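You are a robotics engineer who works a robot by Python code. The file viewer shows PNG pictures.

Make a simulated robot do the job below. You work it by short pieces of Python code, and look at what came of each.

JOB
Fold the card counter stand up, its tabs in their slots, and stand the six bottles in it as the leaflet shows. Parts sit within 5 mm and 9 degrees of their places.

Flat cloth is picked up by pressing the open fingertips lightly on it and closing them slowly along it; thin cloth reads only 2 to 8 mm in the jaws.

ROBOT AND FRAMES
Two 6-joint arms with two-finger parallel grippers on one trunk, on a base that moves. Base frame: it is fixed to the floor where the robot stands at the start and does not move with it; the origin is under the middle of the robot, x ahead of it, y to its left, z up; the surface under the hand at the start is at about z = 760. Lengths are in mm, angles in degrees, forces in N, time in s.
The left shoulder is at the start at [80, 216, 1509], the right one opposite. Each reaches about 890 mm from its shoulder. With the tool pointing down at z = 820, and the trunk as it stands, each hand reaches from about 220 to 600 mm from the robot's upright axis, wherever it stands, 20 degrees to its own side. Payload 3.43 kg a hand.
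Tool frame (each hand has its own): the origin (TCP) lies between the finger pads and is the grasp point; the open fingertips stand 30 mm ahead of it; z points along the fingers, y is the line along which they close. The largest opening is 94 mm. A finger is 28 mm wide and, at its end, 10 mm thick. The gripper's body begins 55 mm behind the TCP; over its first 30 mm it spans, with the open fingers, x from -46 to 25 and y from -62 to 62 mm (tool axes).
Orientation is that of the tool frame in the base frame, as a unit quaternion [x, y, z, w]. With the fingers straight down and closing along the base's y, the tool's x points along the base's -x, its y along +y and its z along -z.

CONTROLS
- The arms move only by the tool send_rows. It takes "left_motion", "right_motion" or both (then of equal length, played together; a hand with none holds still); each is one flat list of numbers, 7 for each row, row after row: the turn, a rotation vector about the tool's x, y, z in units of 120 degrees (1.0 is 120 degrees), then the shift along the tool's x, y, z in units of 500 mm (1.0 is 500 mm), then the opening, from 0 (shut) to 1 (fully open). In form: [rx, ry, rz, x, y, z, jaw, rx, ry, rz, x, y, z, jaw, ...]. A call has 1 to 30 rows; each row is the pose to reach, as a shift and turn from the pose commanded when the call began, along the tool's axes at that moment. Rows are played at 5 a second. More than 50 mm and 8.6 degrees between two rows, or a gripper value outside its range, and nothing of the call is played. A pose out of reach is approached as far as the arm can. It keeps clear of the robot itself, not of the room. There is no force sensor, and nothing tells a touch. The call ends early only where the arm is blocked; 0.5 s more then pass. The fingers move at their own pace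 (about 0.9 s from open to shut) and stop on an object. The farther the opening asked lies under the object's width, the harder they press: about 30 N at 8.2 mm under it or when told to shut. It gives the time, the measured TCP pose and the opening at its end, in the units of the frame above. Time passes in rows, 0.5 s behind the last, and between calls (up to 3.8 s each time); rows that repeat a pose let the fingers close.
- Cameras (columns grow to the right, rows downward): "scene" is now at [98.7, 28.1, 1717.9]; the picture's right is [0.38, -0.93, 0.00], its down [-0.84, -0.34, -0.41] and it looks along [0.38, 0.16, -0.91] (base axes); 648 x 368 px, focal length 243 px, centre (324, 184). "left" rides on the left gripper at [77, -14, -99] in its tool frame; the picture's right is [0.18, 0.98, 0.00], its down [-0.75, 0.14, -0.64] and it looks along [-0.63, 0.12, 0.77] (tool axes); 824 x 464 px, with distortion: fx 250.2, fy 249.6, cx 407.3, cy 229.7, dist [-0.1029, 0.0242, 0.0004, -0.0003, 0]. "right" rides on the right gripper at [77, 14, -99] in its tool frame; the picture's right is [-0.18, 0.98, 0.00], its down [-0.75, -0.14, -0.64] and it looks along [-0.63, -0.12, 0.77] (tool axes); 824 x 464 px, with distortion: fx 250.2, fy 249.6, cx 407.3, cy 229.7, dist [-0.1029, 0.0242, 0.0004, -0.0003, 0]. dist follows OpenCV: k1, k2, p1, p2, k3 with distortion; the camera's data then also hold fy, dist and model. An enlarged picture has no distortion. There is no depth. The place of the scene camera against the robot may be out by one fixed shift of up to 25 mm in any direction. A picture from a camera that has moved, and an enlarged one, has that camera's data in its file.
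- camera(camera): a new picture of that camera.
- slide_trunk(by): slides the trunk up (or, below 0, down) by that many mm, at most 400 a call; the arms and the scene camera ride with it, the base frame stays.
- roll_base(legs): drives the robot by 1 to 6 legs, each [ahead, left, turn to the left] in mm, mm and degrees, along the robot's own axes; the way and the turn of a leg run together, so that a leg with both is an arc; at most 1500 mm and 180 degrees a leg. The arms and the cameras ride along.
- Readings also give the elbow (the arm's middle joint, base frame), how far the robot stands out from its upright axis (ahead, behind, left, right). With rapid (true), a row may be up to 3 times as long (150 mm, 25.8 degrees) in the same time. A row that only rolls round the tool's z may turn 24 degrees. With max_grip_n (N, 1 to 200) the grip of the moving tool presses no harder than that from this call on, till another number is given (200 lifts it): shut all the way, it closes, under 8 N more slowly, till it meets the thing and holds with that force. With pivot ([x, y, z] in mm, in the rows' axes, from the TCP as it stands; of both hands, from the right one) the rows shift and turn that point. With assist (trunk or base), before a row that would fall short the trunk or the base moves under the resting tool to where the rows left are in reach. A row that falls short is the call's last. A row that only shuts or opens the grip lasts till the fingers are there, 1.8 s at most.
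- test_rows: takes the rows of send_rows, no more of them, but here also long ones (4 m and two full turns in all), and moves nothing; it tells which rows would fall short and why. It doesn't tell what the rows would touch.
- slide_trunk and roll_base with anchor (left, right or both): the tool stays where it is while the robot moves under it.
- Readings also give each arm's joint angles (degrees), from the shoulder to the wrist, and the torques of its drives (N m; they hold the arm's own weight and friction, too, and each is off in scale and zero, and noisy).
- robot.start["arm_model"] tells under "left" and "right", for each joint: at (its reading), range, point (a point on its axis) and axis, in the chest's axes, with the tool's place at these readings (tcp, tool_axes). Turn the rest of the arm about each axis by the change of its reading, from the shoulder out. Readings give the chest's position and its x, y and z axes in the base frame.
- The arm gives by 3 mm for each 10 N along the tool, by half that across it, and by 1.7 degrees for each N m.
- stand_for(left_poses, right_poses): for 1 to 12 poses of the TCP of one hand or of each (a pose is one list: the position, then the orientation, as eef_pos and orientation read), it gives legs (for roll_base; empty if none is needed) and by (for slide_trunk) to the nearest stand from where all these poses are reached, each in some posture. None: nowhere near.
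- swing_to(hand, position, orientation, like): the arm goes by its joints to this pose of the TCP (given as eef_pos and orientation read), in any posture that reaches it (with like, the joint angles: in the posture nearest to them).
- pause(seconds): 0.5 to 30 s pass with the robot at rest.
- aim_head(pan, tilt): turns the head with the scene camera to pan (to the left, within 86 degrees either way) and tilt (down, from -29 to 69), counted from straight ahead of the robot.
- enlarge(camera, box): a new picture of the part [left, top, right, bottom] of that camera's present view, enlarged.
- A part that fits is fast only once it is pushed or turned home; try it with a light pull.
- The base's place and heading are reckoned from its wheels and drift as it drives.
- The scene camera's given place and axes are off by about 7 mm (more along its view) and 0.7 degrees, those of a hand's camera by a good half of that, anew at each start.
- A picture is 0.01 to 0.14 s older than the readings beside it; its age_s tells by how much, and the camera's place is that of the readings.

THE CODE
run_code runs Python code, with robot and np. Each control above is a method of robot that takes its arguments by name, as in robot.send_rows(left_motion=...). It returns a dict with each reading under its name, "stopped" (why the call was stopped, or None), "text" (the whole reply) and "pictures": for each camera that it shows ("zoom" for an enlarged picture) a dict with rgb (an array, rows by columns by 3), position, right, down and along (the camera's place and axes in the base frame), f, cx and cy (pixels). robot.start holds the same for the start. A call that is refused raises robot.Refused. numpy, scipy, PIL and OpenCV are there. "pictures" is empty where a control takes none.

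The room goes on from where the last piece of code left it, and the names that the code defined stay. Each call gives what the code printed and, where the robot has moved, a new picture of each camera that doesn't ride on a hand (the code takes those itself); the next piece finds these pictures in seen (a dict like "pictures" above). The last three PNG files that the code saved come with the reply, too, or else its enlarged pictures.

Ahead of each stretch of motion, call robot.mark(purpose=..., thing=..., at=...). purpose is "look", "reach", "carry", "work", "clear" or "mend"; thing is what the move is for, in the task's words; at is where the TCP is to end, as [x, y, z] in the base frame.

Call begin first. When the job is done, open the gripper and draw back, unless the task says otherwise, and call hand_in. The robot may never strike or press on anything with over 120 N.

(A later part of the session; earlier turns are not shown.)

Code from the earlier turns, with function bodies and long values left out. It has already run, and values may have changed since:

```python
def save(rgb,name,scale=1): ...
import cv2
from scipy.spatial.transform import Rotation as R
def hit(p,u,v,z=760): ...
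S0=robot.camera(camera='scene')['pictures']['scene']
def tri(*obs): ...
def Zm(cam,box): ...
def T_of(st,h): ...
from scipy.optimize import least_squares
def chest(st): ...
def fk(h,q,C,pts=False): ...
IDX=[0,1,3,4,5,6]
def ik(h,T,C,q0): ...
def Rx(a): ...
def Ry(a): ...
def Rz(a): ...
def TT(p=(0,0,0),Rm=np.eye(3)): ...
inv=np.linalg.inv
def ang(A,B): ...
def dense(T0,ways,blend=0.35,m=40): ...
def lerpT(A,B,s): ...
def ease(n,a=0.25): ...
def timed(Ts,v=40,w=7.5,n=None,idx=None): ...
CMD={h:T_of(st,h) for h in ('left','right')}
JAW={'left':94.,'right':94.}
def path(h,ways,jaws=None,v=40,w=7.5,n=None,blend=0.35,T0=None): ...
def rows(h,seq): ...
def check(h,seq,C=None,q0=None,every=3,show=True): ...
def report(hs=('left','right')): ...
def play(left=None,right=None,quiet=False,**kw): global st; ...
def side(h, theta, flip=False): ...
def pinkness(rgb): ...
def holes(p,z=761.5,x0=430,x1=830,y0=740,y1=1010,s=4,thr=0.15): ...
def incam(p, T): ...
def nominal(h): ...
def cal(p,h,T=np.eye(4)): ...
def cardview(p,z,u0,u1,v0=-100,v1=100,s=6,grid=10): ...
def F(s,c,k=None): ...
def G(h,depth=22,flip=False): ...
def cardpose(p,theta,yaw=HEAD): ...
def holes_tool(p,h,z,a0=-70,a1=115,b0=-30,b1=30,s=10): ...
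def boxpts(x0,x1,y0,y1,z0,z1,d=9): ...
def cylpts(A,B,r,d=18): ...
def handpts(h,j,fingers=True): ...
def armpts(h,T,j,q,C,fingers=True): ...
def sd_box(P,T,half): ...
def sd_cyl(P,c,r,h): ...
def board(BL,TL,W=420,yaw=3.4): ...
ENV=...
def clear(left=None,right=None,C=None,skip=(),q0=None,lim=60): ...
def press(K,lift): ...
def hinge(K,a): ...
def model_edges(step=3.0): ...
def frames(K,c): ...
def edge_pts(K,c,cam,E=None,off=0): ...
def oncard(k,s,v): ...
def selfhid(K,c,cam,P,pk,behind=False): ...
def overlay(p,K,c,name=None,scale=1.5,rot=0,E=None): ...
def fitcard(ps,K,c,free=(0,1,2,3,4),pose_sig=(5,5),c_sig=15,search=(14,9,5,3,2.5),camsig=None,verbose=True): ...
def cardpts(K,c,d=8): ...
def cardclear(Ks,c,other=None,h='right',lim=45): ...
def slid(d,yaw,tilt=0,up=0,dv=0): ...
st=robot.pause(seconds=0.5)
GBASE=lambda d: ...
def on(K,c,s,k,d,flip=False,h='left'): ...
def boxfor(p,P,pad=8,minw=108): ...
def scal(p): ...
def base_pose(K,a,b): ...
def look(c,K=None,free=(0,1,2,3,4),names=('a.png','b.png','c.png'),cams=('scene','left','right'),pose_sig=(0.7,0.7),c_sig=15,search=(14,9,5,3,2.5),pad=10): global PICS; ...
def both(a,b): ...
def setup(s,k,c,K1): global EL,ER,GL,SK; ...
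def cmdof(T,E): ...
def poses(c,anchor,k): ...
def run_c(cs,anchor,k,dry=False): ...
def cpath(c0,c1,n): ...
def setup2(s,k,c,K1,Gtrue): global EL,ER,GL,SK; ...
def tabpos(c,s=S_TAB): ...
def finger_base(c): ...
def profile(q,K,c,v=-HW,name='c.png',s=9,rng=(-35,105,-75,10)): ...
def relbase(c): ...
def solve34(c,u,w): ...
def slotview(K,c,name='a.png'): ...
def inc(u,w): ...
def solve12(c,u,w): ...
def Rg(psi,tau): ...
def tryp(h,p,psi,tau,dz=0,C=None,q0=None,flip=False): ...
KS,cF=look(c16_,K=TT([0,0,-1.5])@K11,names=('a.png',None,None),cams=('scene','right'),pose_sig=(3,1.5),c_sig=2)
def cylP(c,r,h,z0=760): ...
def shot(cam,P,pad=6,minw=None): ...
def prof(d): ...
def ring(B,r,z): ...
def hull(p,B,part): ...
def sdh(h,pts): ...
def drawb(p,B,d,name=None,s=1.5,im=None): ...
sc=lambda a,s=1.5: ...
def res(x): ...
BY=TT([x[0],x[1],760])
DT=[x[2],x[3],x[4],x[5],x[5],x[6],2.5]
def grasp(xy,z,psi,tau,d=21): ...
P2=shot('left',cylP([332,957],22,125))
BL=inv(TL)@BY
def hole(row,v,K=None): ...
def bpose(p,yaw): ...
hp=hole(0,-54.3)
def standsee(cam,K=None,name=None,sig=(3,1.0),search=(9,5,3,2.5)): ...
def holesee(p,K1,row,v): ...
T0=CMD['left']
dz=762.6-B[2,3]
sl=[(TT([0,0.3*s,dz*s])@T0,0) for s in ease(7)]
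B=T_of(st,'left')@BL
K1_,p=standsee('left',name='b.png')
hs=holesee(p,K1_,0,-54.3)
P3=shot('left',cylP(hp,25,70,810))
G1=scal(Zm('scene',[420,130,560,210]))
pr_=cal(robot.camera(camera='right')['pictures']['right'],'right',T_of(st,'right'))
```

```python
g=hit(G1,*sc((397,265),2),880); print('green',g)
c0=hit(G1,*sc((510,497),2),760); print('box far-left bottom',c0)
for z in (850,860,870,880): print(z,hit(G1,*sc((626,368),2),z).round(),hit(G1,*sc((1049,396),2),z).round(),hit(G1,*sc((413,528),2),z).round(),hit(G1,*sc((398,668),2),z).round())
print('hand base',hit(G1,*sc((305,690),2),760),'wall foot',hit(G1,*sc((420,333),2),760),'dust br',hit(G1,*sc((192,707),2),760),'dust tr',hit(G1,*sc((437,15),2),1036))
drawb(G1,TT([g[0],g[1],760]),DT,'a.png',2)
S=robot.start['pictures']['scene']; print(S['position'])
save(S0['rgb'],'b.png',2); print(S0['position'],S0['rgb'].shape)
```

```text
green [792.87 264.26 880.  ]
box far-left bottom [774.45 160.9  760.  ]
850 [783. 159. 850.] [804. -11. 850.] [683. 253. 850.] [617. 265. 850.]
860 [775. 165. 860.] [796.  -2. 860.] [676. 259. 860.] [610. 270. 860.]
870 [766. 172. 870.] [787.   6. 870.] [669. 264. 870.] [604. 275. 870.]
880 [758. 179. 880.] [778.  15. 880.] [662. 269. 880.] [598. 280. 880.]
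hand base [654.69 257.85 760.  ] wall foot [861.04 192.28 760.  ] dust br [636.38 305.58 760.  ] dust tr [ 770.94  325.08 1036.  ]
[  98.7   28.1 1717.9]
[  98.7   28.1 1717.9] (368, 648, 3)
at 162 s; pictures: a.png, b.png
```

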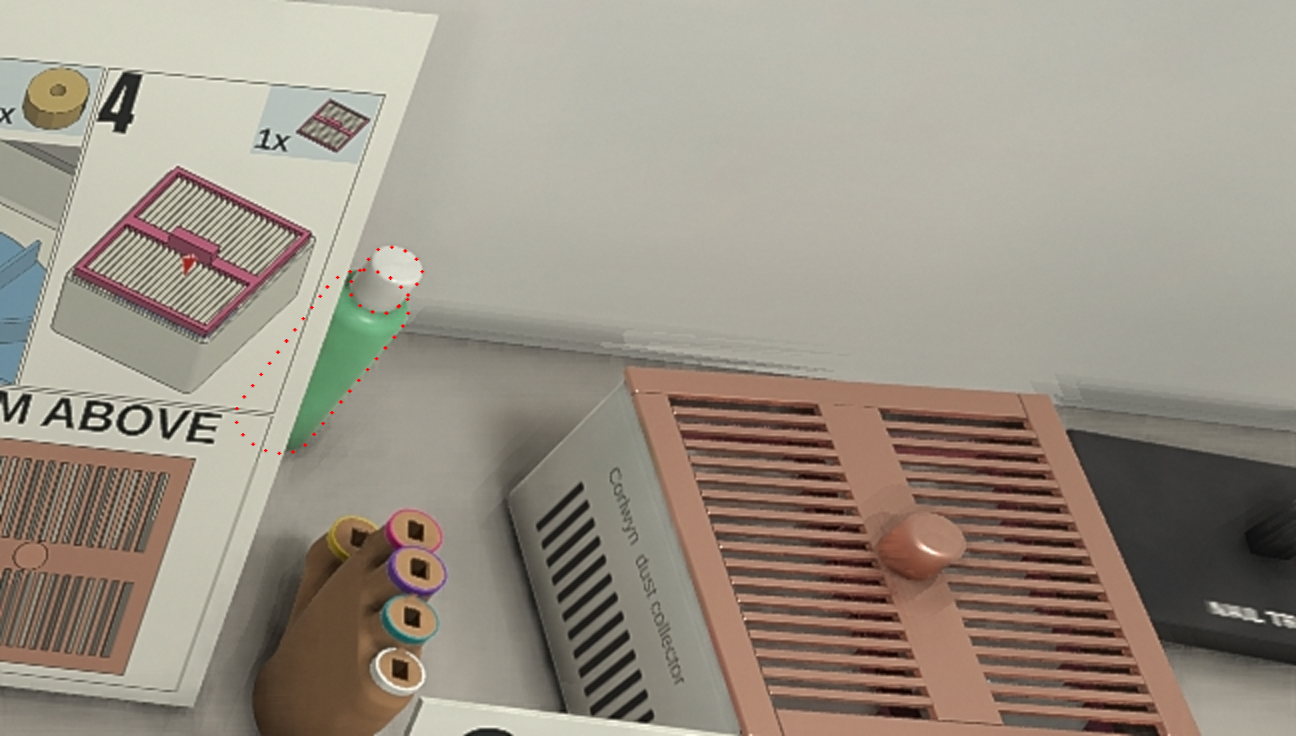

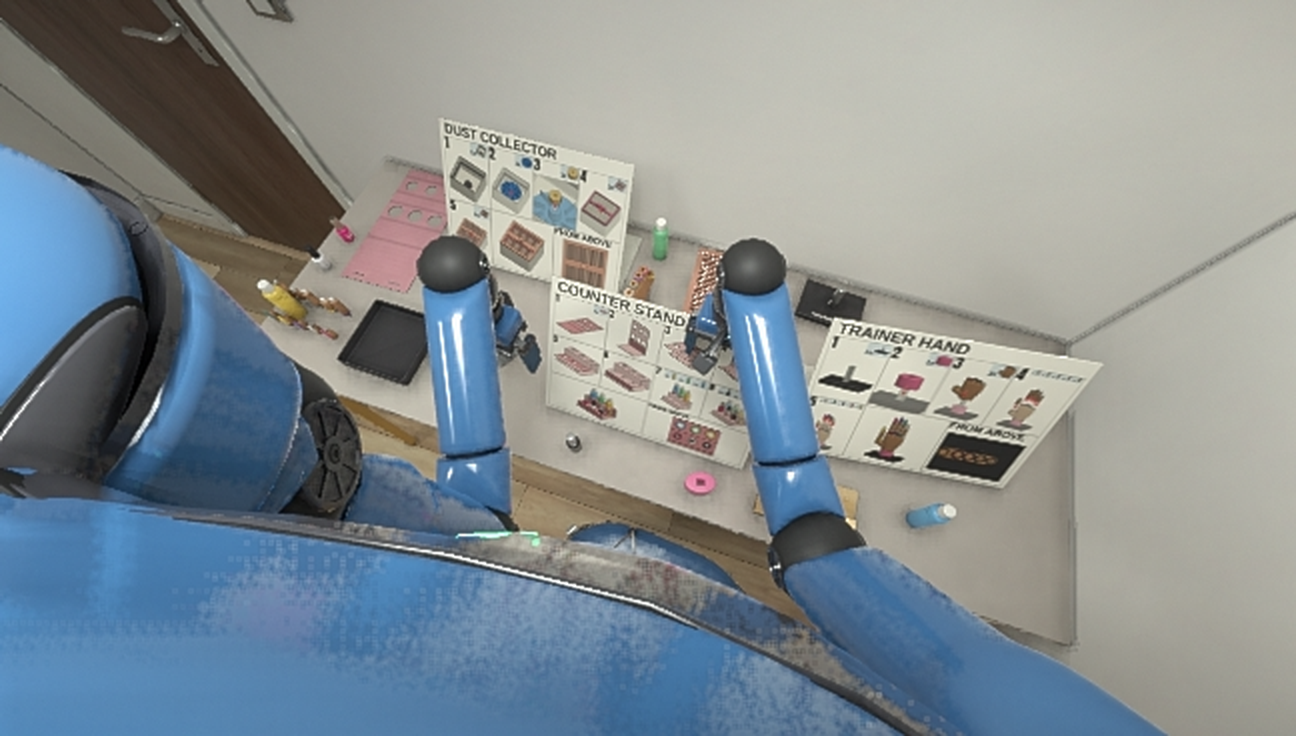

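```python
ENV['dust']=board((604,732,760),(740,740,1036),W=424)
ENV['collector']=lambda P: sd_box(P,TT([700,68,820],Rz(6)),np.array([88,88,60]))
ENV['trainer']=lambda P: sd_cyl(P,np.array([650,265.]),48,120)
ENV['tboard']=board((451,-149,760),(595,-110,1039),W=424)
Crob=TT([-1,657.9,0],Rz(3.7)); Crel=inv(Crob)@chest(st)
def Cat(x,y,hd,dz): return TT([x,y,dz],Rz(hd))@Crel
def evalp(h,T,C,j=36,q0=None,keys=('wall','dust','counter','collector','trainer')):
    q,e,m=ik(h,T,C,q0 if q0 is not None else [0,30,0,50,0,-50,0])
    if e>1: return None
    P=armpts(h,T,j,q,C); return q,m,{k:round(float(ENV[k](P).min())) for k in keys}
out=[]
for y in (-150,-80,-10,60):
  x=-1+(658-y)*0.0594
  for dz in (-60,-20,20):
    for psi in (30,45,60):
      for tau in (25,32,40):
        r=evalp('left',grasp(g,873,psi,tau),Cat(x,y,3.4,dz))
        if r and r[0][3]>12: out.append((min(r[2].values()),y,dz,psi,tau,r[0][IDX].round().tolist(),r[2]))
out.sort(key=lambda a:-a[0])
for o in out[:14]: print(o)
```

```text
(28, -150, -20, 45, 32, [7.0, 49.0, 29.0, -22.0, -53.0, 44.0], {'wall': 29, 'dust': 31, 'counter': 29, 'collector': 28, 'trainer': 47})
(27, -80, -20, 45, 25, [2.0, 56.0, 18.0, -19.0, -55.0, 48.0], {'wall': 29, 'dust': 27, 'counter': 60, 'collector': 46, 'trainer': 54})
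(27, -10, -60, 60, 32, [-8.0, 56.0, 21.0, -31.0, -66.0, 74.0], {'wall': 27, 'dust': 42, 'counter': 30, 'collector': 28, 'trainer': 51})
(27, -10, -20, 45, 25, [-4.0, 58.0, 12.0, -22.0, -55.0, 56.0], {'wall': 29, 'dust': 27, 'counter': 70, 'collector': 46, 'trainer': 54})
(26, -10, -20, 45, 32, [-6.0, 48.0, 30.0, -27.0, -59.0, 58.0], {'wall': 29, 'dust': 31, 'counter': 26, 'collector': 28, 'trainer': 47})
(22, -80, -60, 60, 25, [1.0, 60.0, 15.0, -23.0, -63.0, 64.0], {'wall': 22, 'dust': 36, 'counter': 52, 'collector': 46, 'trainer': 53})
(22, 60, -60, 45, 25, [-11.0, 54.0, 29.0, -21.0, -68.0, 58.0], {'wall': 29, 'dust': 27, 'counter': 22, 'collector': 46, 'trainer': 54})
(21, -150, -20, 30, 25, [11.0, 52.0, 25.0, -8.0, -53.0, 20.0], {'wall': 33, 'dust': 21, 'counter': 44, 'collector': 47, 'trainer': 51})
(21, -150, 20, 30, 32, [10.0, 53.0, 12.0, -15.0, -36.0, 27.0], {'wall': 33, 'dust': 21, 'counter': 61, 'collector': 29, 'trainer': 37})
(21, -80, -20, 30, 25, [4.0, 47.0, 34.0, -11.0, -59.0, 26.0], {'wall': 33, 'dust': 21, 'counter': 26, 'collector': 47, 'trainer': 51})
(21, -80, -20, 45, 32, [1.0, 47.0, 33.0, -24.0, -57.0, 50.0], {'wall': 29, 'dust': 31, 'counter': 21, 'collector': 28, 'trainer': 47})
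(21, -80, 20, 30, 32, [3.0, 46.0, 28.0, -17.0, -45.0, 33.0], {'wall': 33, 'dust': 21, 'counter': 38, 'collector': 29, 'trainer': 37})
(21, -10, -20, 30, 25, [-3.0, 47.0, 35.0, -14.0, -61.0, 34.0], {'wall': 33, 'dust': 21, 'counter': 25, 'collector': 47, 'trainer': 51})
(21, -10, 20, 30, 32, [-4.0, 46.0, 27.0, -22.0, -47.0, 42.0], {'wall': 33, 'dust': 21, 'counter': 38, 'collector': 29, 'trainer': 37})
at 162 s; pictures: none, as the robot has not moved
```

```python
ENV['yellow']=lambda P: sd_cyl(P,np.array([552,732.5]),17,124)
ENV['stand']=lambda P: np.minimum(sd_box(P,TT([548,786,791],Rz(3.4)),np.array([29,86,32])),sd_box(P,TT([486,782,774],Rz(3.4)),np.array([36,86,15])))
T0=CMD['left']; Tr=TT([0.3,0,-1.0])@T0
rel=[(Tr,0),(Tr,30),(Tr,42)]
TLt=Crob@TT([590,235,1065],Rg(35,30)); TRt=Crob@TT([348,-330,980],Rg(-15,20))
sl=path('left',[Tr@TT([0,0,-45]),TLt],jaws=[44,44],T0=Tr,v=38); sl=[(T,44) for T,_ in sl]
sr=path('right',[TRt],jaws=[46],n=len(sl))
q=clear(rel+sl,[(CMD['right'],JAW['right'])]*3+sr,skip=('yellow',)); print(q)
def drive_clear(TL,TR,q,legs,C=None,Cr=None,jl=44,jr=44,extra=None):
    C=chest(st) if C is None else C; Cr=TT([*st['robot x, y, heading'][:2],0],Rz(st['robot x, y, heading'][2])) if Cr is None else Cr
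    P={'left':armpts('left',TL,jl,q['left'],C),'right':armpts('right',TR,jr,q['right'],C)}
    if extra: P.update(extra)
    best={}
    for s in np.linspace(0,1,40):
        M=Cr@TT([legs[0]*s,legs[1]*s,0],Rz(legs[2]*s))@inv(Cr)
        for h,p in P.items():
            pp=p@M[:3,:3].T+M[:3,3]
            for k,f in ENV.items():
                d=f(pp).min()
                if d<best.get((h,k),(90,))[0]: best[(h,k)]=(round(float(d)),round(float(s),2))
    return best
print(drive_clear(TLt,TRt,q,[0,-740,0]))
```

```text
rows 13 joint margin {'left': 10, 'right': 7} steps {'left': (35, np.float64(7.4)), 'right': (17, np.float64(1.9))} near {('left', 'stand'): (38, 2), ('right', 'counter'): (46, 8)}
{'left': array([  -5.06,   19.43,    0.  ,  110.22,  -19.5 , -104.97,   30.95]), 'right': array([  25.62,  -17.33,    0.  ,  138.3 ,    3.73, -101.26,   -9.38])}
{('right', 'counter'): (39, 0.62), ('left', 'counter'): (51, 0.9)}
at 162 s; pictures: none, as the robot has not moved
```

```python
robot.mark(purpose='clear',thing='yellow bottle',at=list(map(float,TLt[:3,3])))
play(rel+sl,[(CMD['right'],JAW['right'])]*3+sr)
KS2,cF2=look(cF,K=KS,names=('a.png',None,None),cams=('scene','left'),pose_sig=(2,1),c_sig=2)
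print(KS2,cF2)
P3=shot('left',cylP(hp,100,130)); save(P3['rgb'],'b.png',1.5)
```

```text
clock 166.2 rows 13
left at [ 571.7  931.1 1063.9] off [-0.91  0.62 -1.1 ] rot off [-0.1   0.13 -0.14] jaw 43.7 q [-4.9, 19.2, 0.0, 110.4, -19.2, -104.8, 30.7]
right at [369.  353.4 979.8] off [ 1.43  2.35 -0.2 ] rot off [ 0.01 -0.25 -0.11] jaw 45.9 q [25.3, -17.4, 0.0, 138.2, 3.6, -100.9, -9.1]
Traceback (most recent call last):
  File "code105", line 4, in <module>
    KS2,cF2=look(cF,K=KS,names=('a.png',None,None),cams=('scene','left'),pose_sig=(2,1),c_sig=2)
            ~~~~^^^^^^^^^^^^^^^^^^^^^^^^^^^^^^^^^^^^^^^^^^^^^^^^^^^^^^^^^^^^^^^^^^^^^^^^^^^^^^^^
  File "code47", line 10, in look
    ps.append(cal(Zm(cam,b),cam,T)); sg.append((1.0,0.35,cam))
                  ~~^^^^^^^
  File "code8", line 3, in Zm
    def Zm(cam,box): return robot.enlarge(camera=cam,box=[int(b) for b in box])['pictures']['zoom']
                            ~~~~~~~~~~~~~^^^^^^^^^^^^^^^^^^^^^^^^^^^^^^^^^^^^^^
Refused: -130 is not a number from 0 to 464
at 166 s; pictures: scene, 531_zoom.png
```

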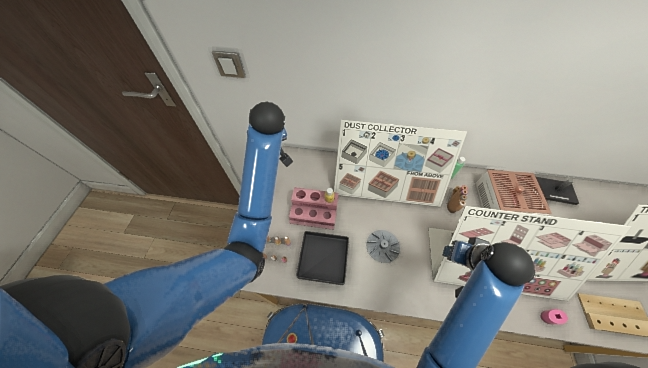

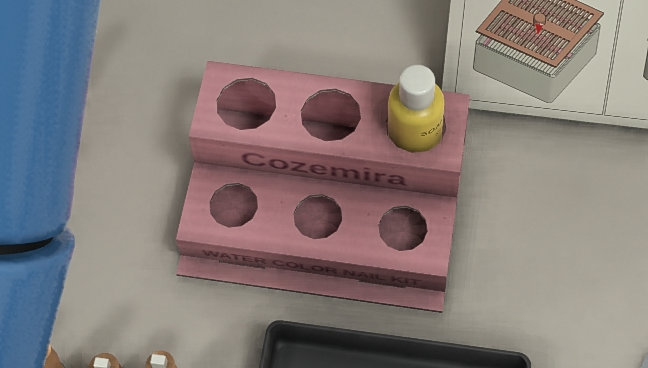

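```python
SREF=scal(robot.camera(camera='scene')['pictures']['scene']); stREF=dict(st)
relC={h:inv(chest(st))@CMD[h] for h in CMD}
M=Crob@TT([0,-740,0])@inv(Crob)
robot.mark(purpose='reach',thing='green bottle and blue bottle',at=list(map(float,(M@CMD['left'])[:3,3])))
st=robot.roll_base(legs=[[0,-740,0]])
print(st['stopped'],st['robot x, y, heading'],st['chest position'],st['clock'])
for h in CMD: CMD[h]=chest(st)@relC[h]
report()
```

```text
None [49.2, -77.7, 3.6] [49.9, -76.7, 1398.1] 170.9
left at [ 618.3  196.2 1062.3] off [-1.61  0.94 -2.69] rot off [-0.01  0.14 -0.05] jaw 43.7 q [-4.9, 19.2, 0.0, 110.4, -19.2, -104.8, 30.7]
right at [ 414.2 -382.3  979.5] off [ 0.24  1.68 -1.35] rot off [-0.02 -0.23 -0.04] jaw 45.9 q [25.2, -17.5, 0.0, 138.2, 3.6, -100.8, -9.0]
at 171 s; pictures: scene
```

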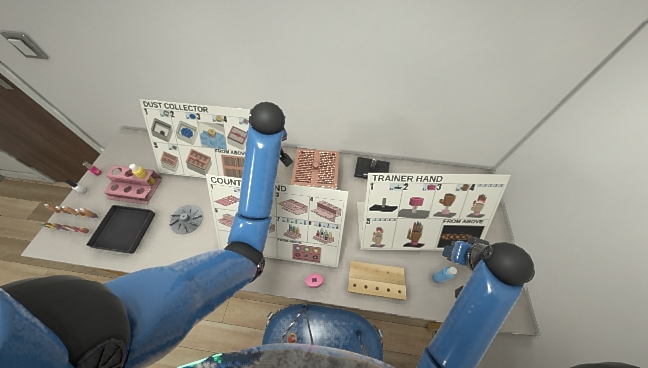

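```python
FLg=cal(robot.camera(camera='left')['pictures']['left'],'left',T_of(st,'left')); save(FLg['rgb'],'a.png',1.5)
FRb=cal(robot.camera(camera='right')['pictures']['right'],'right',T_of(st,'right')); save(FRb['rgb'],'b.png',1.5)
FS=scal(robot.camera(camera='scene')['pictures']['scene'])
b0=hit(FS,452,270,880); print(b0)
SB_=shot('scene',cylP(b0,40,130)); drawb(SB_,TT([b0[0],b0[1],760]),DT,'c.png');
```

```text
[ 406.09 -404.5   880.  ]
at 171 s; pictures: a.png, b.png, c.png
```

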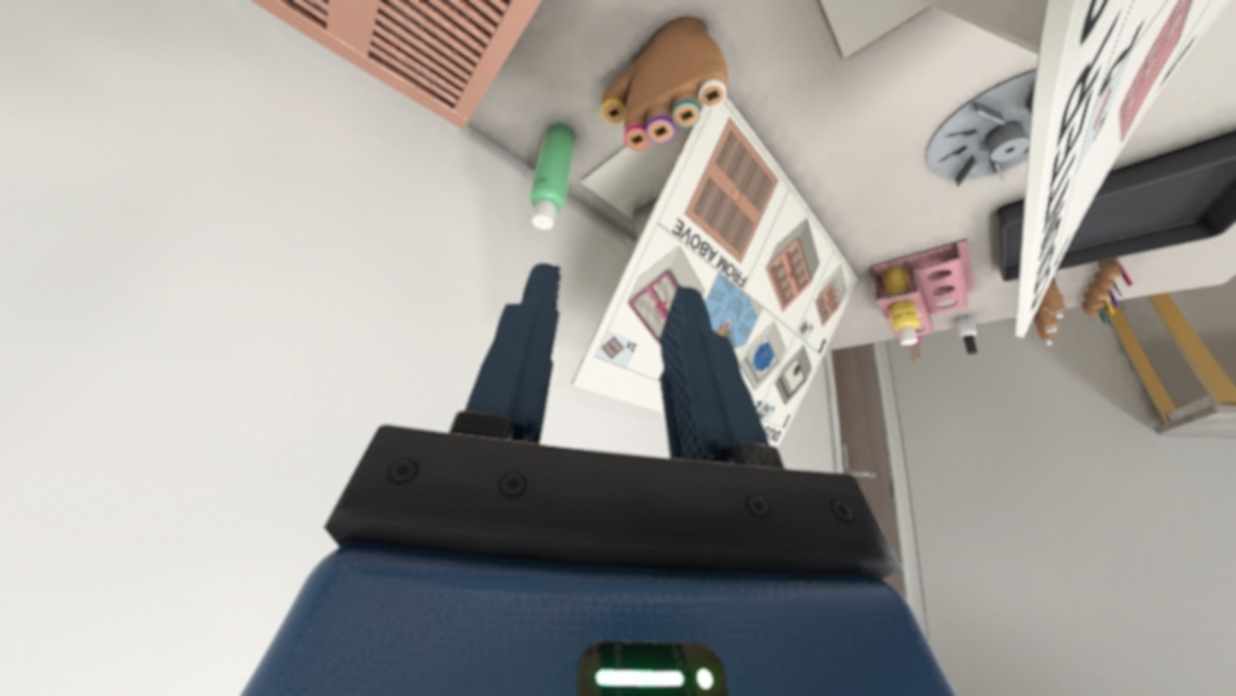

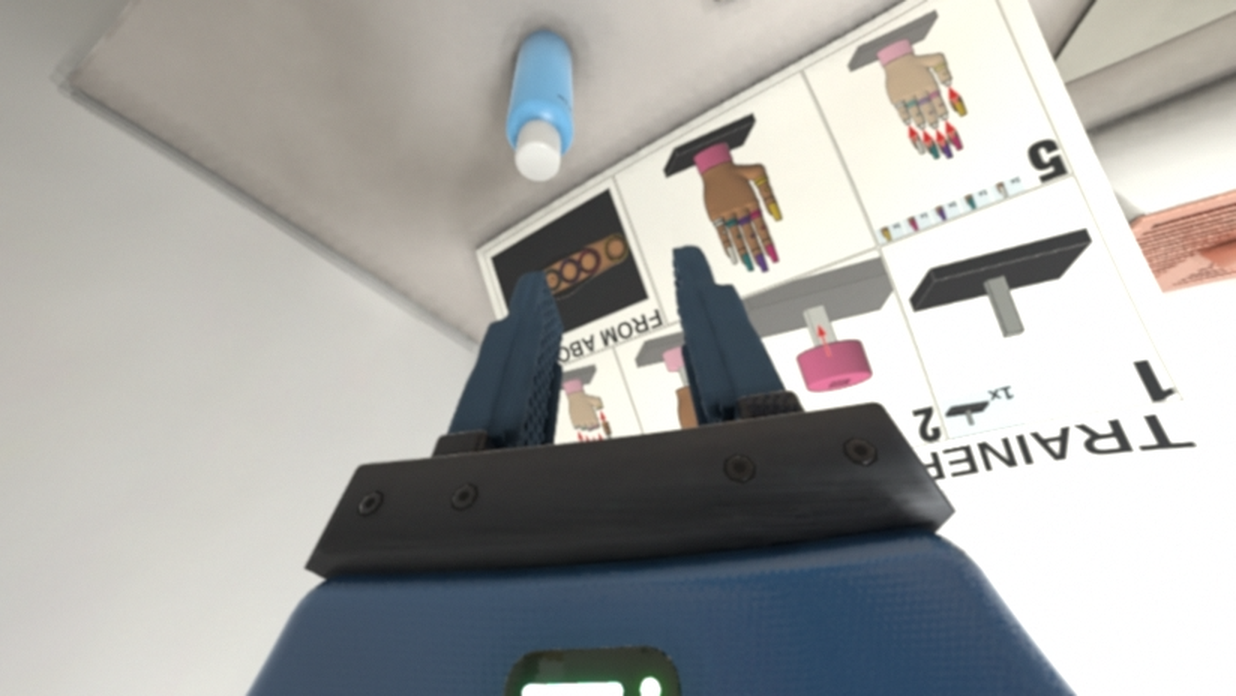

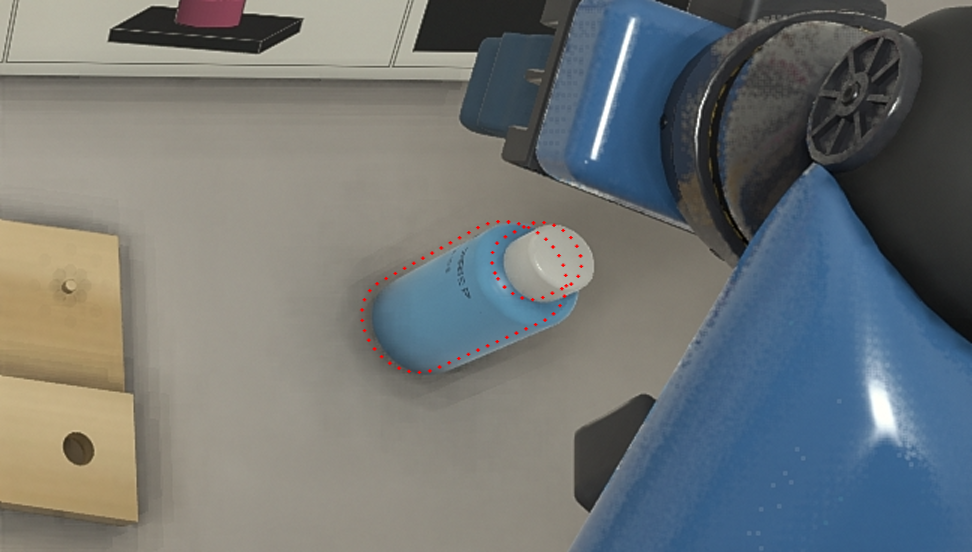

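```python
def fitbottle(ps,B0,d0,free=('x','y'),dfree=(),search=(14,8,4,3),sig=None,mask=None,name=None,verbose=True):
    """free: of x,y,z (shift, world), rx,ry (turn about the cap, world); dfree: indices into d"""
    keys=['x','y','z','rx','ry']; sig=sig or {}; d0=np.array(d0,float); nf=len(free); x=np.zeros(nf+len(dfree))
    sg=np.array([sig.get(k,10) for k in free]+[sig.get(i,3) for i in dfree],float)
    def un(x):
        v=dict(zip(free,x)); g_=[v.get(k,0) for k in keys]; c=(B0@np.r_[0,0,d0[5]-8,1])[:3]
        B=TT(c+g_[:3],R.from_rotvec(np.radians([g_[3],g_[4],0])).as_matrix())@TT(-c)@B0; d=d0.copy(); d[list(dfree)]+=x[nf:]; return B,d
    ims=[]
    for p in ps:
        f=p['rgb'].astype(np.float32); l=f.mean(-1,keepdims=True); ims.append(cv2.GaussianBlur(np.concatenate([(f-l)*1.5,l*0.8],-1),(0,0),0.8))
    for W in search:
        B,d=un(x); obs=[]
        for p,im in zip(ps,ims):
            hs=[hull(p,B,part) for part in prof(d)]
            for k,h in enumerate(hs):
                V=h.points[h.vertices]; V=np.vstack([V,V[:1]]); L=np.r_[0,np.cumsum(np.linalg.norm(np.diff(V,axis=0),axis=1))]; l=np.linspace(0,L[-1],70 if k==0 else 40,endpoint=False)
                uv=np.stack([np.interp(l,L,V[:,0]),np.interp(l,L,V[:,1])],1); n=h.equations[(uv@h.equations[:,:2].T+h.equations[:,2]).argmax(1),:2]
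                ok=(uv.min(1)>W+4)&(uv[:,0]<im.shape[1]-W-4)&(uv[:,1]<im.shape[0]-W-4)
                if k==0: ok&=sdh(hs[1],uv)>W*0.6
                if mask: ok&=mask(p,uv,k)
                uv,n=uv[ok],n[ok]
                if not len(uv): continue
                t=np.arange(-W-1,W+1.01,0.25); XY=(uv[:,None]+t[None,:,None]*n[:,None]).astype(np.float32); pr=cv2.remap(im,XY[...,0],XY[...,1],cv2.INTER_CUBIC)
                g_=np.linalg.norm(pr[:,8:]-pr[:,:-8],axis=-1); tt=t[4:-4]; j=np.argmax(g_*np.exp(-0.5*(tt/W)**2),1); good=(g_[np.arange(len(j)),j]>9)&(j>0)&(j<len(tt)-1)
                obs.append((p,k,(uv+tt[j][:,None]*n)[good]))
        def res(x):
            B,d=un(x); pr=prof(d); r=np.concatenate([sdh(hull(p,B,pr[k]),pts)*p.get('w',1) for p,k,pts in obs if len(pts)]); s_=max(W/5,0.7)
            return np.r_[np.sign(r)*s_*np.sqrt(np.log1p((r/s_)**2)),x/sg]
        s=least_squares(res,x,diff_step=None,x_scale=1.0); x=s.x
    B,d=un(x)
    if verbose: print('bottle',B[:3,3].round(2),'axis',B[:3,2].round(4).tolist(),'shift',x.round(2),'sd',np.sqrt(np.diag(np.linalg.inv(s.jac.T@s.jac))).round(2),'rms %.2f'%np.sqrt(np.mean(s.fun**2)),'n',len(s.fun),'d',d.round(1) if dfree else '')
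    if name:
        for p,n_ in zip(ps,name):
            if n_: drawb(p,B,d,n_)
    return B,d
g1=hit(FLg,*sc((543,220)),880); b1=hit(FRb,*sc((538,160)),880); print(g1,b1)
PG=shot('left',cylP(g1,25,125)); PB_=shot('right',cylP(b1,25,125))
_=fitbottle([P2],BY,DT,dfree=(0,1,2,3,4,5,6))
BG,dg=fitbottle([PG],TT([g1[0],g1[1],760]),DT,dfree=(0,1,2,3,4,5,6),name=['a.png'])
BB,db=fitbottle([PB_],TT([b1[0],b1[1],760]),DT,dfree=(0,1,2,3,4,5,6),name=['b.png'])
print('dust br',hit(FLg,*sc((727,99)),760),'dust tr',hit(FLg,*sc((573,383)),1036),'counter tl',hit(FLg,*sc((1018,336)),1036),'foot',hit(FLg,*sc((581,181)),760),'wall',hit(FLg,*sc((500,150)),760),'coll',hit(FLg,*sc((464,128)),860))
print('trainer br',hit(FRb,*sc((476,249)),760),'tr',hit(FS,511,174,1037),'tl',hit(FS,367,173,1037),'counter tr',hit(FS,349,191,1036),'tl',hit(FS,207,176,1036),'br',hit(FS,339,267,760))
```

```text
[787.13 260.92 880.  ] [ 403.12 -409.17  880.  ]
bottle [331.76 955.86 760.  ] axis [0.0, 0.0, 1.0] shift [-0.03 -0.65  0.32 -1.89 -0.52 -0.03 -0.01  0.01  1.48] sd [1.11 0.46 0.18 1.27 0.97 0.16 0.16 0.77 2.34] rms 0.27 n 103 d [ 17.   88.7 100.2  10.4  10.4 119.8   4. ]
bottle [790.78 263.24 760.  ] axis [0.0, 0.0, 1.0] shift [ 3.65  2.32  0.11 -0.54  0.35  0.03 -0.39  1.02  0.53] sd [1.02 0.61 0.09 1.38 1.   0.18 0.21 0.92 1.98] rms 0.32 n 102 d [ 16.8  90.  101.1  10.4  10.  120.8   3. ]
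bottle [ 404.48 -410.51  760.  ] axis [0.0, 0.0, 1.0] shift [ 1.36 -1.35  0.4  -0.56 -0.82  0.08 -0.14  0.12  0.61] sd [0.59 0.41 0.13 1.44 1.26 0.16 0.18 1.12 2.18] rms 0.56 n 109 d [ 17.1  90.   99.9  10.5  10.3 119.9   3.1]
dust br [632.64 333.06 760.  ] dust tr [ 742.46  285.87 1036.  ] counter tl [ 500.88  316.57 1036.  ] foot [822.93 323.63 760.  ] wall [862.3  231.09 760.  ] coll [771.05 164.68 860.  ]
trainer br [ 528.36 -562.25  760.  ] tr [ 669.09 -518.18 1037.  ] tl [ 587.29 -109.76 1037.  ] counter tr [ 517.5   -67.77 1036.  ] tl [ 483.11  340.85 1036.  ] br [374.65 -79.36 760.  ]
at 171 s; pictures: a.png, b.png
```

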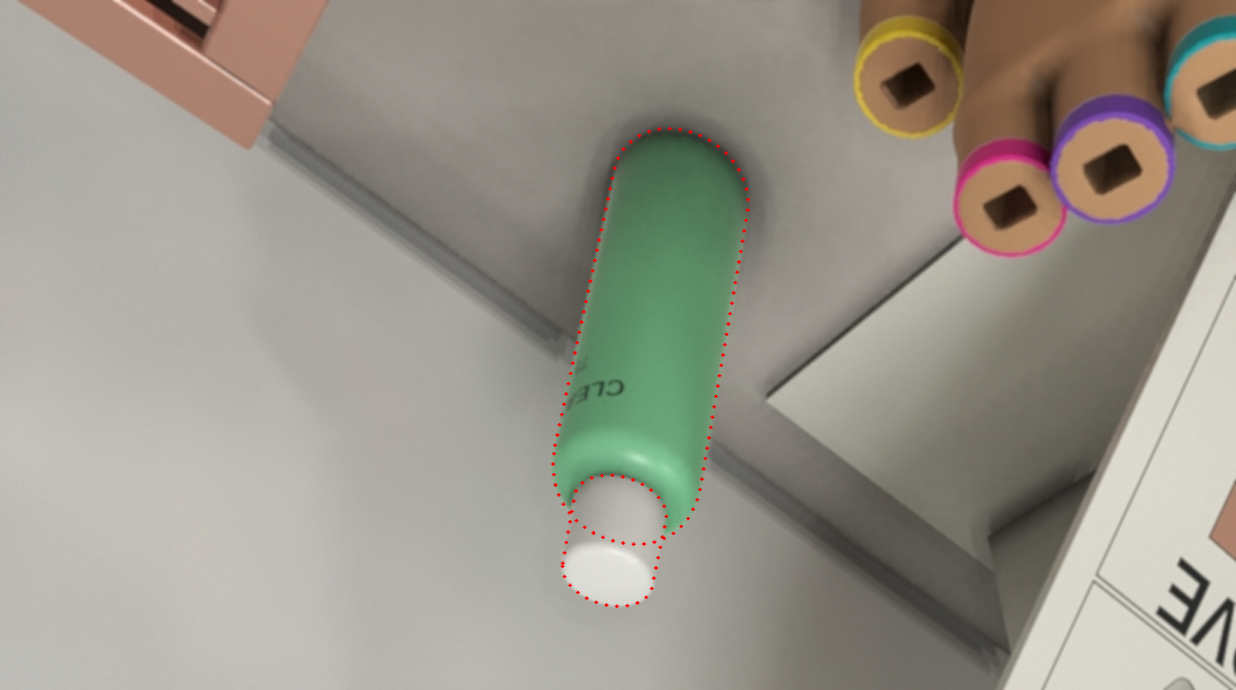

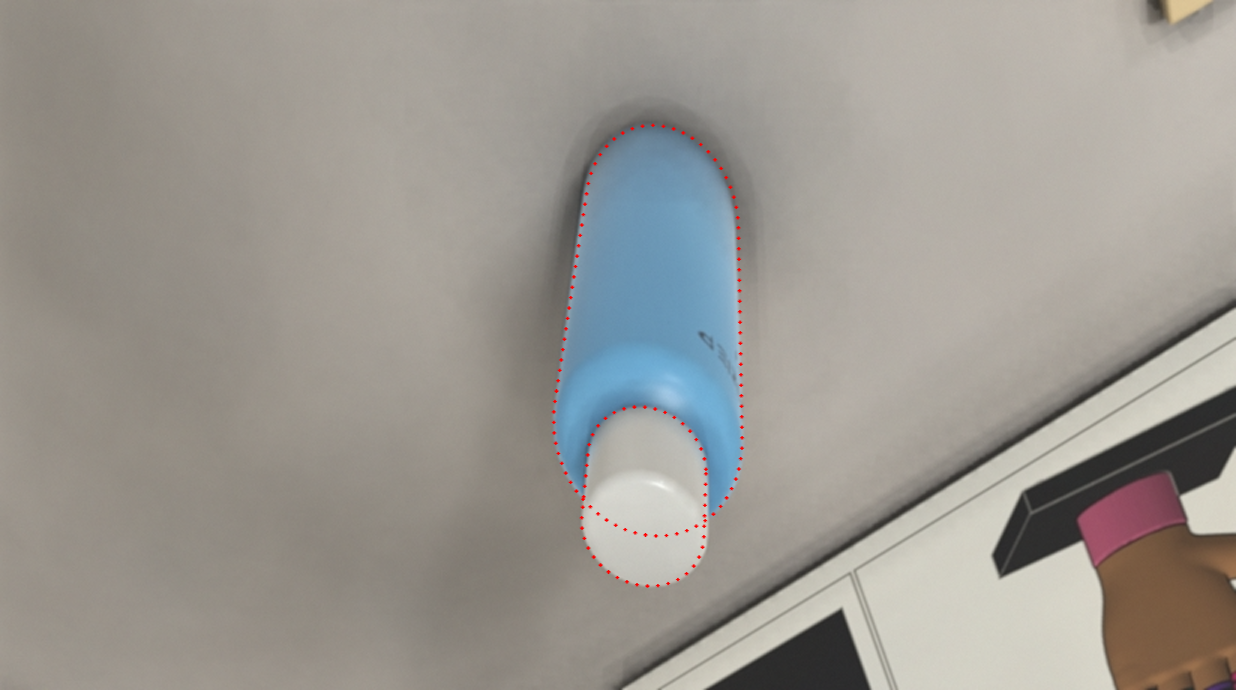

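```python
DT=[17.0,89.5,100.2,10.4,10.3,120.0,3.2]
print('dust tr',tri((G1,*sc((437,15),2)),(FLg,*sc((573,383)))))
print('counter tl',tri((G1,*sc((421,699),2)),(FLg,*sc((1018,336))),(FS,207,176)))
print('dust br',tri((G1,*sc((192,707),2)),(FLg,*sc((727,99)))))
print('hand tops',tri((G1,*sc((413,528),2)),(FLg,*sc((637,139)))),tri((G1,*sc((398,668),2)),(FLg,*sc((712,93)))))
print('collector',tri((G1,*sc((626,368),2)),(FLg,*sc((464,128)))))
Z_=scal(Zm('scene',[190,160,370,262])); save(Z_['rgb'],'a.png',2)
```

```text
dust tr (array([ 782.53,  319.03, 1023.91]), [1.2, 1.2])
counter tl (array([ 493.77,  350.36, 1024.24]), [2.4, 1.6, 3.9])
dust br (array([623.8 , 316.04, 784.72]), [1.8, 1.8])
hand tops (array([675.19, 258.35, 859.13]), [1.4, 1.4]) (array([614.55, 264.86, 850.59]), [1.5, 1.5])
collector (array([774.23, 165.1 , 858.52]), [1.3, 1.3])
at 171 s; pictures: a.png
```

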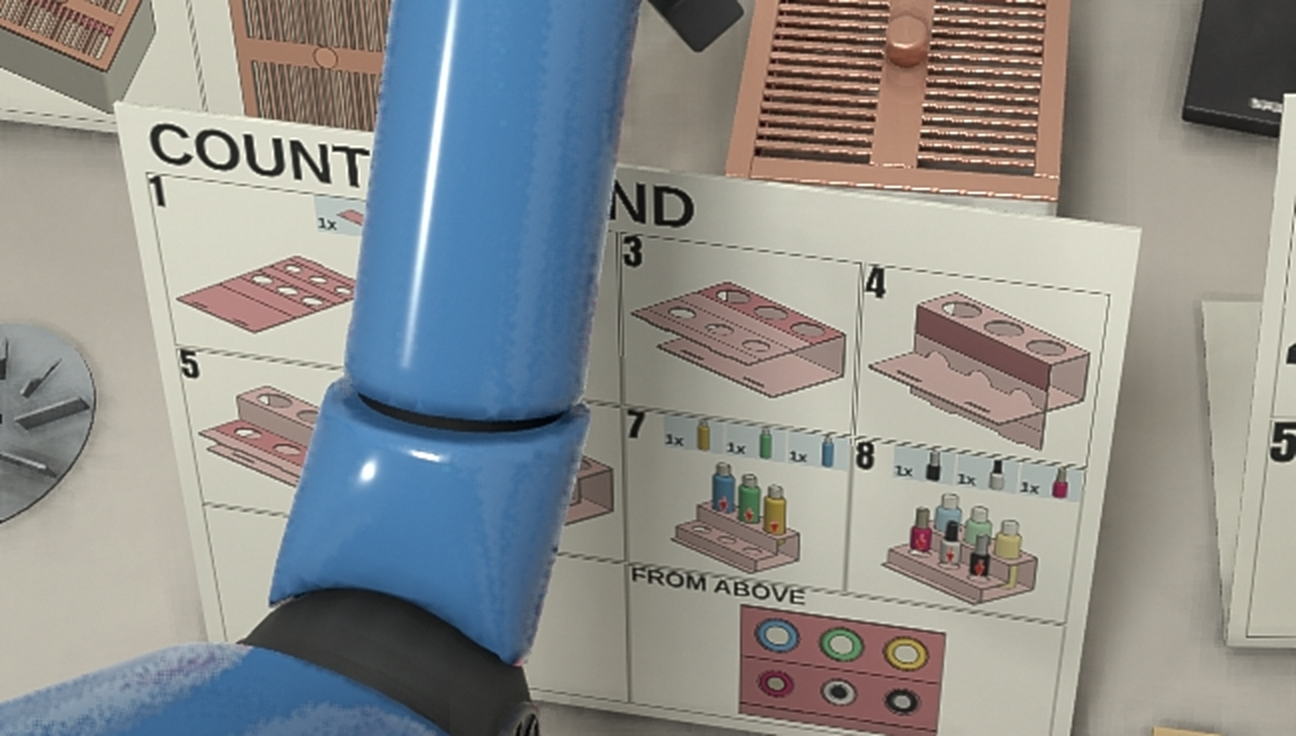

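```python
ENV['dust']=board((611,725,760),(757,738,1025),W=421)
ENV['counter']=board((350,341,760),(494,350,1026),W=421)
ENV['tboard']=board((451,-149,760),(593,-118,1026),W=424,yaw=11)
ENV['collector']=lambda P: np.minimum(sd_box(P,TT([700,70,810],Rz(6)),np.array([88,88,50])),sd_cyl(P,np.array([700,70.]),14,120))
ENV['trainer']=lambda P: sd_cyl(P,np.array([648,262.]),48,104)
BG,_=fitbottle([PG],BG,DT); BB,_=fitbottle([PB_],BB,DT)
Tg=grasp(BG[:2,3],873,45,29); Tb=grasp(BB[:2,3],873,-22,20)
Tm=lerpT(CMD['left'],Tg,0.7); Tm[:3,3]=[722,208,1005]
sl=path('left',[Tm,Tg@TT([0,0,-45])],jaws=[42,40],v=36)
sr=path('right',[Tb@TT([0,0,-45])],jaws=[42],n=len(sl)-3)
sl2=path('left',[Tg],T0=sl[-1][0],n=4); sr2=path('right',[Tb],T0=sr[-1][0],n=4)
sl2=[(T,40) for T,_ in sl2]; sr2=[(T,42) for T,_ in sr2]
sr=sr+[sr[-1]]*3
clear(sl+sl2,sr+sr2); check('left',sl+sl2,every=2)
r=robot.test_rows(left_motion=rows('left',sl+sl2),right_motion=rows('right',sr+sr2)); print(r['text'][:600])
```

```text
bottle [791.47 263.64 760.  ] axis [0.0, 0.0, 1.0] shift [0.69 0.4 ] sd [0.11 0.08] rms 0.41 n 95 d 
bottle [ 404.33 -410.44  760.  ] axis [0.0, 0.0, 1.0] shift [-0.15  0.08] sd [0.06 0.06] rms 0.60 n 102 d 
rows 12 joint margin {'left': 11, 'right': 9} steps {'left': (34, np.float64(1.3)), 'right': (15, np.float64(2.7))} near {('left', 'counter'): (36, 6), ('left', 'dust'): (21, 11), ('left', 'wall'): (29, 11), ('left', 'trainer'): (57, 10), ('left', 'collector'): (56, 11)}
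left 0 tcp [ 628.  196. 1060.] q [  -5.   20.  108.  -19. -104.   32.] err 0.0 mar 11 elb [ 276.  139. 1071.] wr [ 549.  132. 1238.]
left 2 tcp [ 681.  203. 1029.] q [ -4.  26.  92. -19. -95.  36.] err 0.0 mar 20 elb [ 309.  140. 1089.] wr [ 605.  136. 1207.]
left 4 tcp [733. 216. 987.] q [ -3.  33.  73. -20. -84.  41.] err 0.0 mar 31 elb [ 345.  145. 1114.] wr [ 660.  147. 1166.]
left 6 tcp [764. 238. 938.] q [ -1.  39.  53. -20. -71.  45.] err 0.0 mar 44 elb [ 375.  154. 1142.] wr [ 693.  168. 1118.]
left 8 tcp [772. 244. 924.] q [ -0.  42.  46. -21. -67.  47.] err 0.0 mar 44 elb [ 386.  157. 1154.] wr [ 701.  174. 1103.]
left 10 tcp [782. 254. 898.] q [  0.  48.  29. -22. -57.  50.] err 0.0 mar 27 elb [ 410.  163. 1184.] wr [ 711.  183. 1078.]
left 11 tcp [784. 256. 891.] q [  1.  52.  19. -24. -51.  53.] err 0.0 mar 17 elb [ 425.  165. 1206.] wr [ 714.  186. 1071.]
right hand would fall short: row 3, 4, 5, 6, 7, 8, 9, 10, 11, 12 (row 3: the arm would meet the robot's body; short by 16.0 mm and 3.0 degrees; the last pose is in reach with the trunk moved by -100.0 mm; with assist the robot looks for a place from which the rows are in reach)
at 171 s; pictures: scene
```

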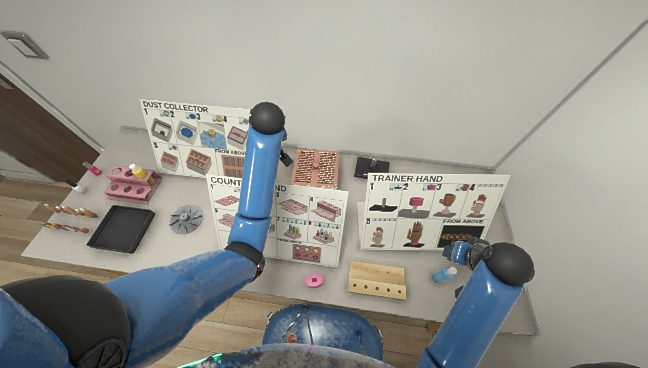

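```python
C=chest(st)
for psi in (45,52,58):
    for tau in (30,33):
        T=grasp(BG[:2,3],873,psi,tau); r=evalp('left',T,C,j=38)
        if r: print(psi,tau,r[0][IDX].round(),r[2],'lift',min(evalp('left',TT([0,0,d])@T,TT([0,0,d])@C,j=21)[2]['dust'] for d in (20,50,80,110)))
for psi,tau in ((-22,12),(-22,8),(-22,4),(0,10),(20,10)):
    Tb=grasp(BB[:2,3],873,psi,tau)
    sr=path('right',[Tb@TT([0,0,-40]),Tb,TT([0,0,30])@Tb],jaws=[42,42,42],n=12)
    q,w=check('right',sr,show=False)
    print(psi,tau,q[IDX].round(),round(w),robot.test_rows(right_motion=rows('right',sr))['text'][:170])
```

```text
45 30 [  0.  51.  22. -25. -52.  53.] {'wall': 30, 'dust': 22, 'counter': 55, 'collector': 53, 'trainer': 58} lift 23
45 33 [ -0.  47.  28. -27. -53.  54.] {'wall': 30, 'dust': 25, 'counter': 40, 'collector': 46, 'trainer': 56} lift 26
-22 12 [  29.  -16.  128.    1. -100.   -4.] 9 every row is in reach
-22 8 [  29.  -14.  126.    1. -105.   -3.] 9 every row is in reach
-22 4 [  29.  -11.  124.    0. -110.   -3.] 5 every row is in reach
0 10 [  32.  -14.  127.    5. -104.  -27.] 9 every row is in reach
20 10 [  35.  -13.  126.    8. -106.  -48.] 8 every row is in reach
at 171 s; pictures: scene
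```

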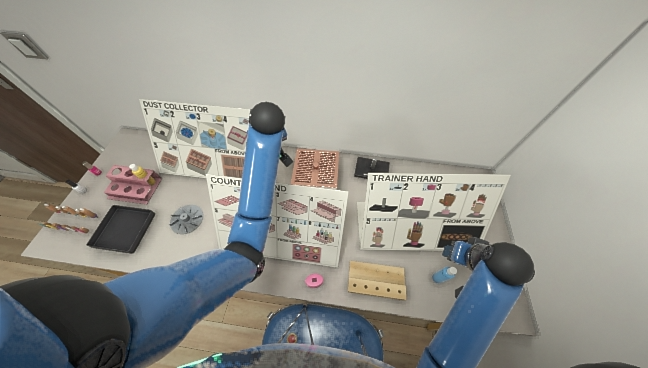

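```python
Tg=grasp(BG[:2,3],873,45,31.5); Tb=grasp(BB[:2,3],873,-22,11)
Tm=lerpT(CMD['left'],Tg,0.7); Tm[:3,3]=[718,208,1012]
sl=path('left',[Tm,Tg@TT([0,0,-45])],jaws=[42,40],v=34)
sr=path('right',[Tb@TT([0,0,-40])],jaws=[42],n=len(sl)-2)
sr=sr+[sr[-1]]*2
clear(sl,sr)
print(robot.test_rows(left_motion=rows('left',sl),right_motion=rows('right',sr))['text'][:300])
robot.mark(purpose='reach',thing='green bottle (left hand) and blue bottle (right hand)',at=list(map(float,Tg[:3,3])))
play(sl,sr)
PG=shot('left',cylP(BG[:2,3],25,125)); PB_=shot('right',cylP(BB[:2,3],25,125))
BG,_=fitbottle([PG],BG,DT,name=['a.png']); BB,_=fitbottle([PB_],BB,DT,name=['b.png'])
save(robot.camera(camera='left')['pictures']['left']['rgb'],'c.png',1.5)
```

```text
rows 9 joint margin {'left': 11, 'right': 9} steps {'left': (30, np.float64(1.2)), 'right': (10, np.float64(2.6))} near {('left', 'counter'): (30, 8), ('left', 'dust'): (37, 8), ('left', 'wall'): (47, 8)}
every row is in reach
clock 173.4 rows 9
left at [766.1 239.6 925.7] off [-0.99  0.34 -3.57] rot off [ 0.08 -0.12 -0.04] jaw 39.6 q [-1.3, 39.0, 0.0, 50.7, -22.6, -67.0, 47.4]
right at [ 395.1 -406.9  929.4] off [ 1.56 -0.82 -3.48] rot off [-0.09 -0.09 -0.13] jaw 42.5 q [29.0, -16.6, 0.0, 129.8, 0.7, -102.0, -3.2]
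bottle [793.11 263.29 760.  ] axis [0.0, 0.0, 1.0] shift [ 1.64 -0.35] sd [0.08 0.09] rms 0.37 n 101 d 
bottle [ 405.51 -410.51  760.  ] axis [0.0, 0.0, 1.0] shift [ 1.18 -0.08] sd [0.07 0.06] rms 0.67 n 92 d
at 173 s; pictures: scene, a.png, b.png, c.png
```

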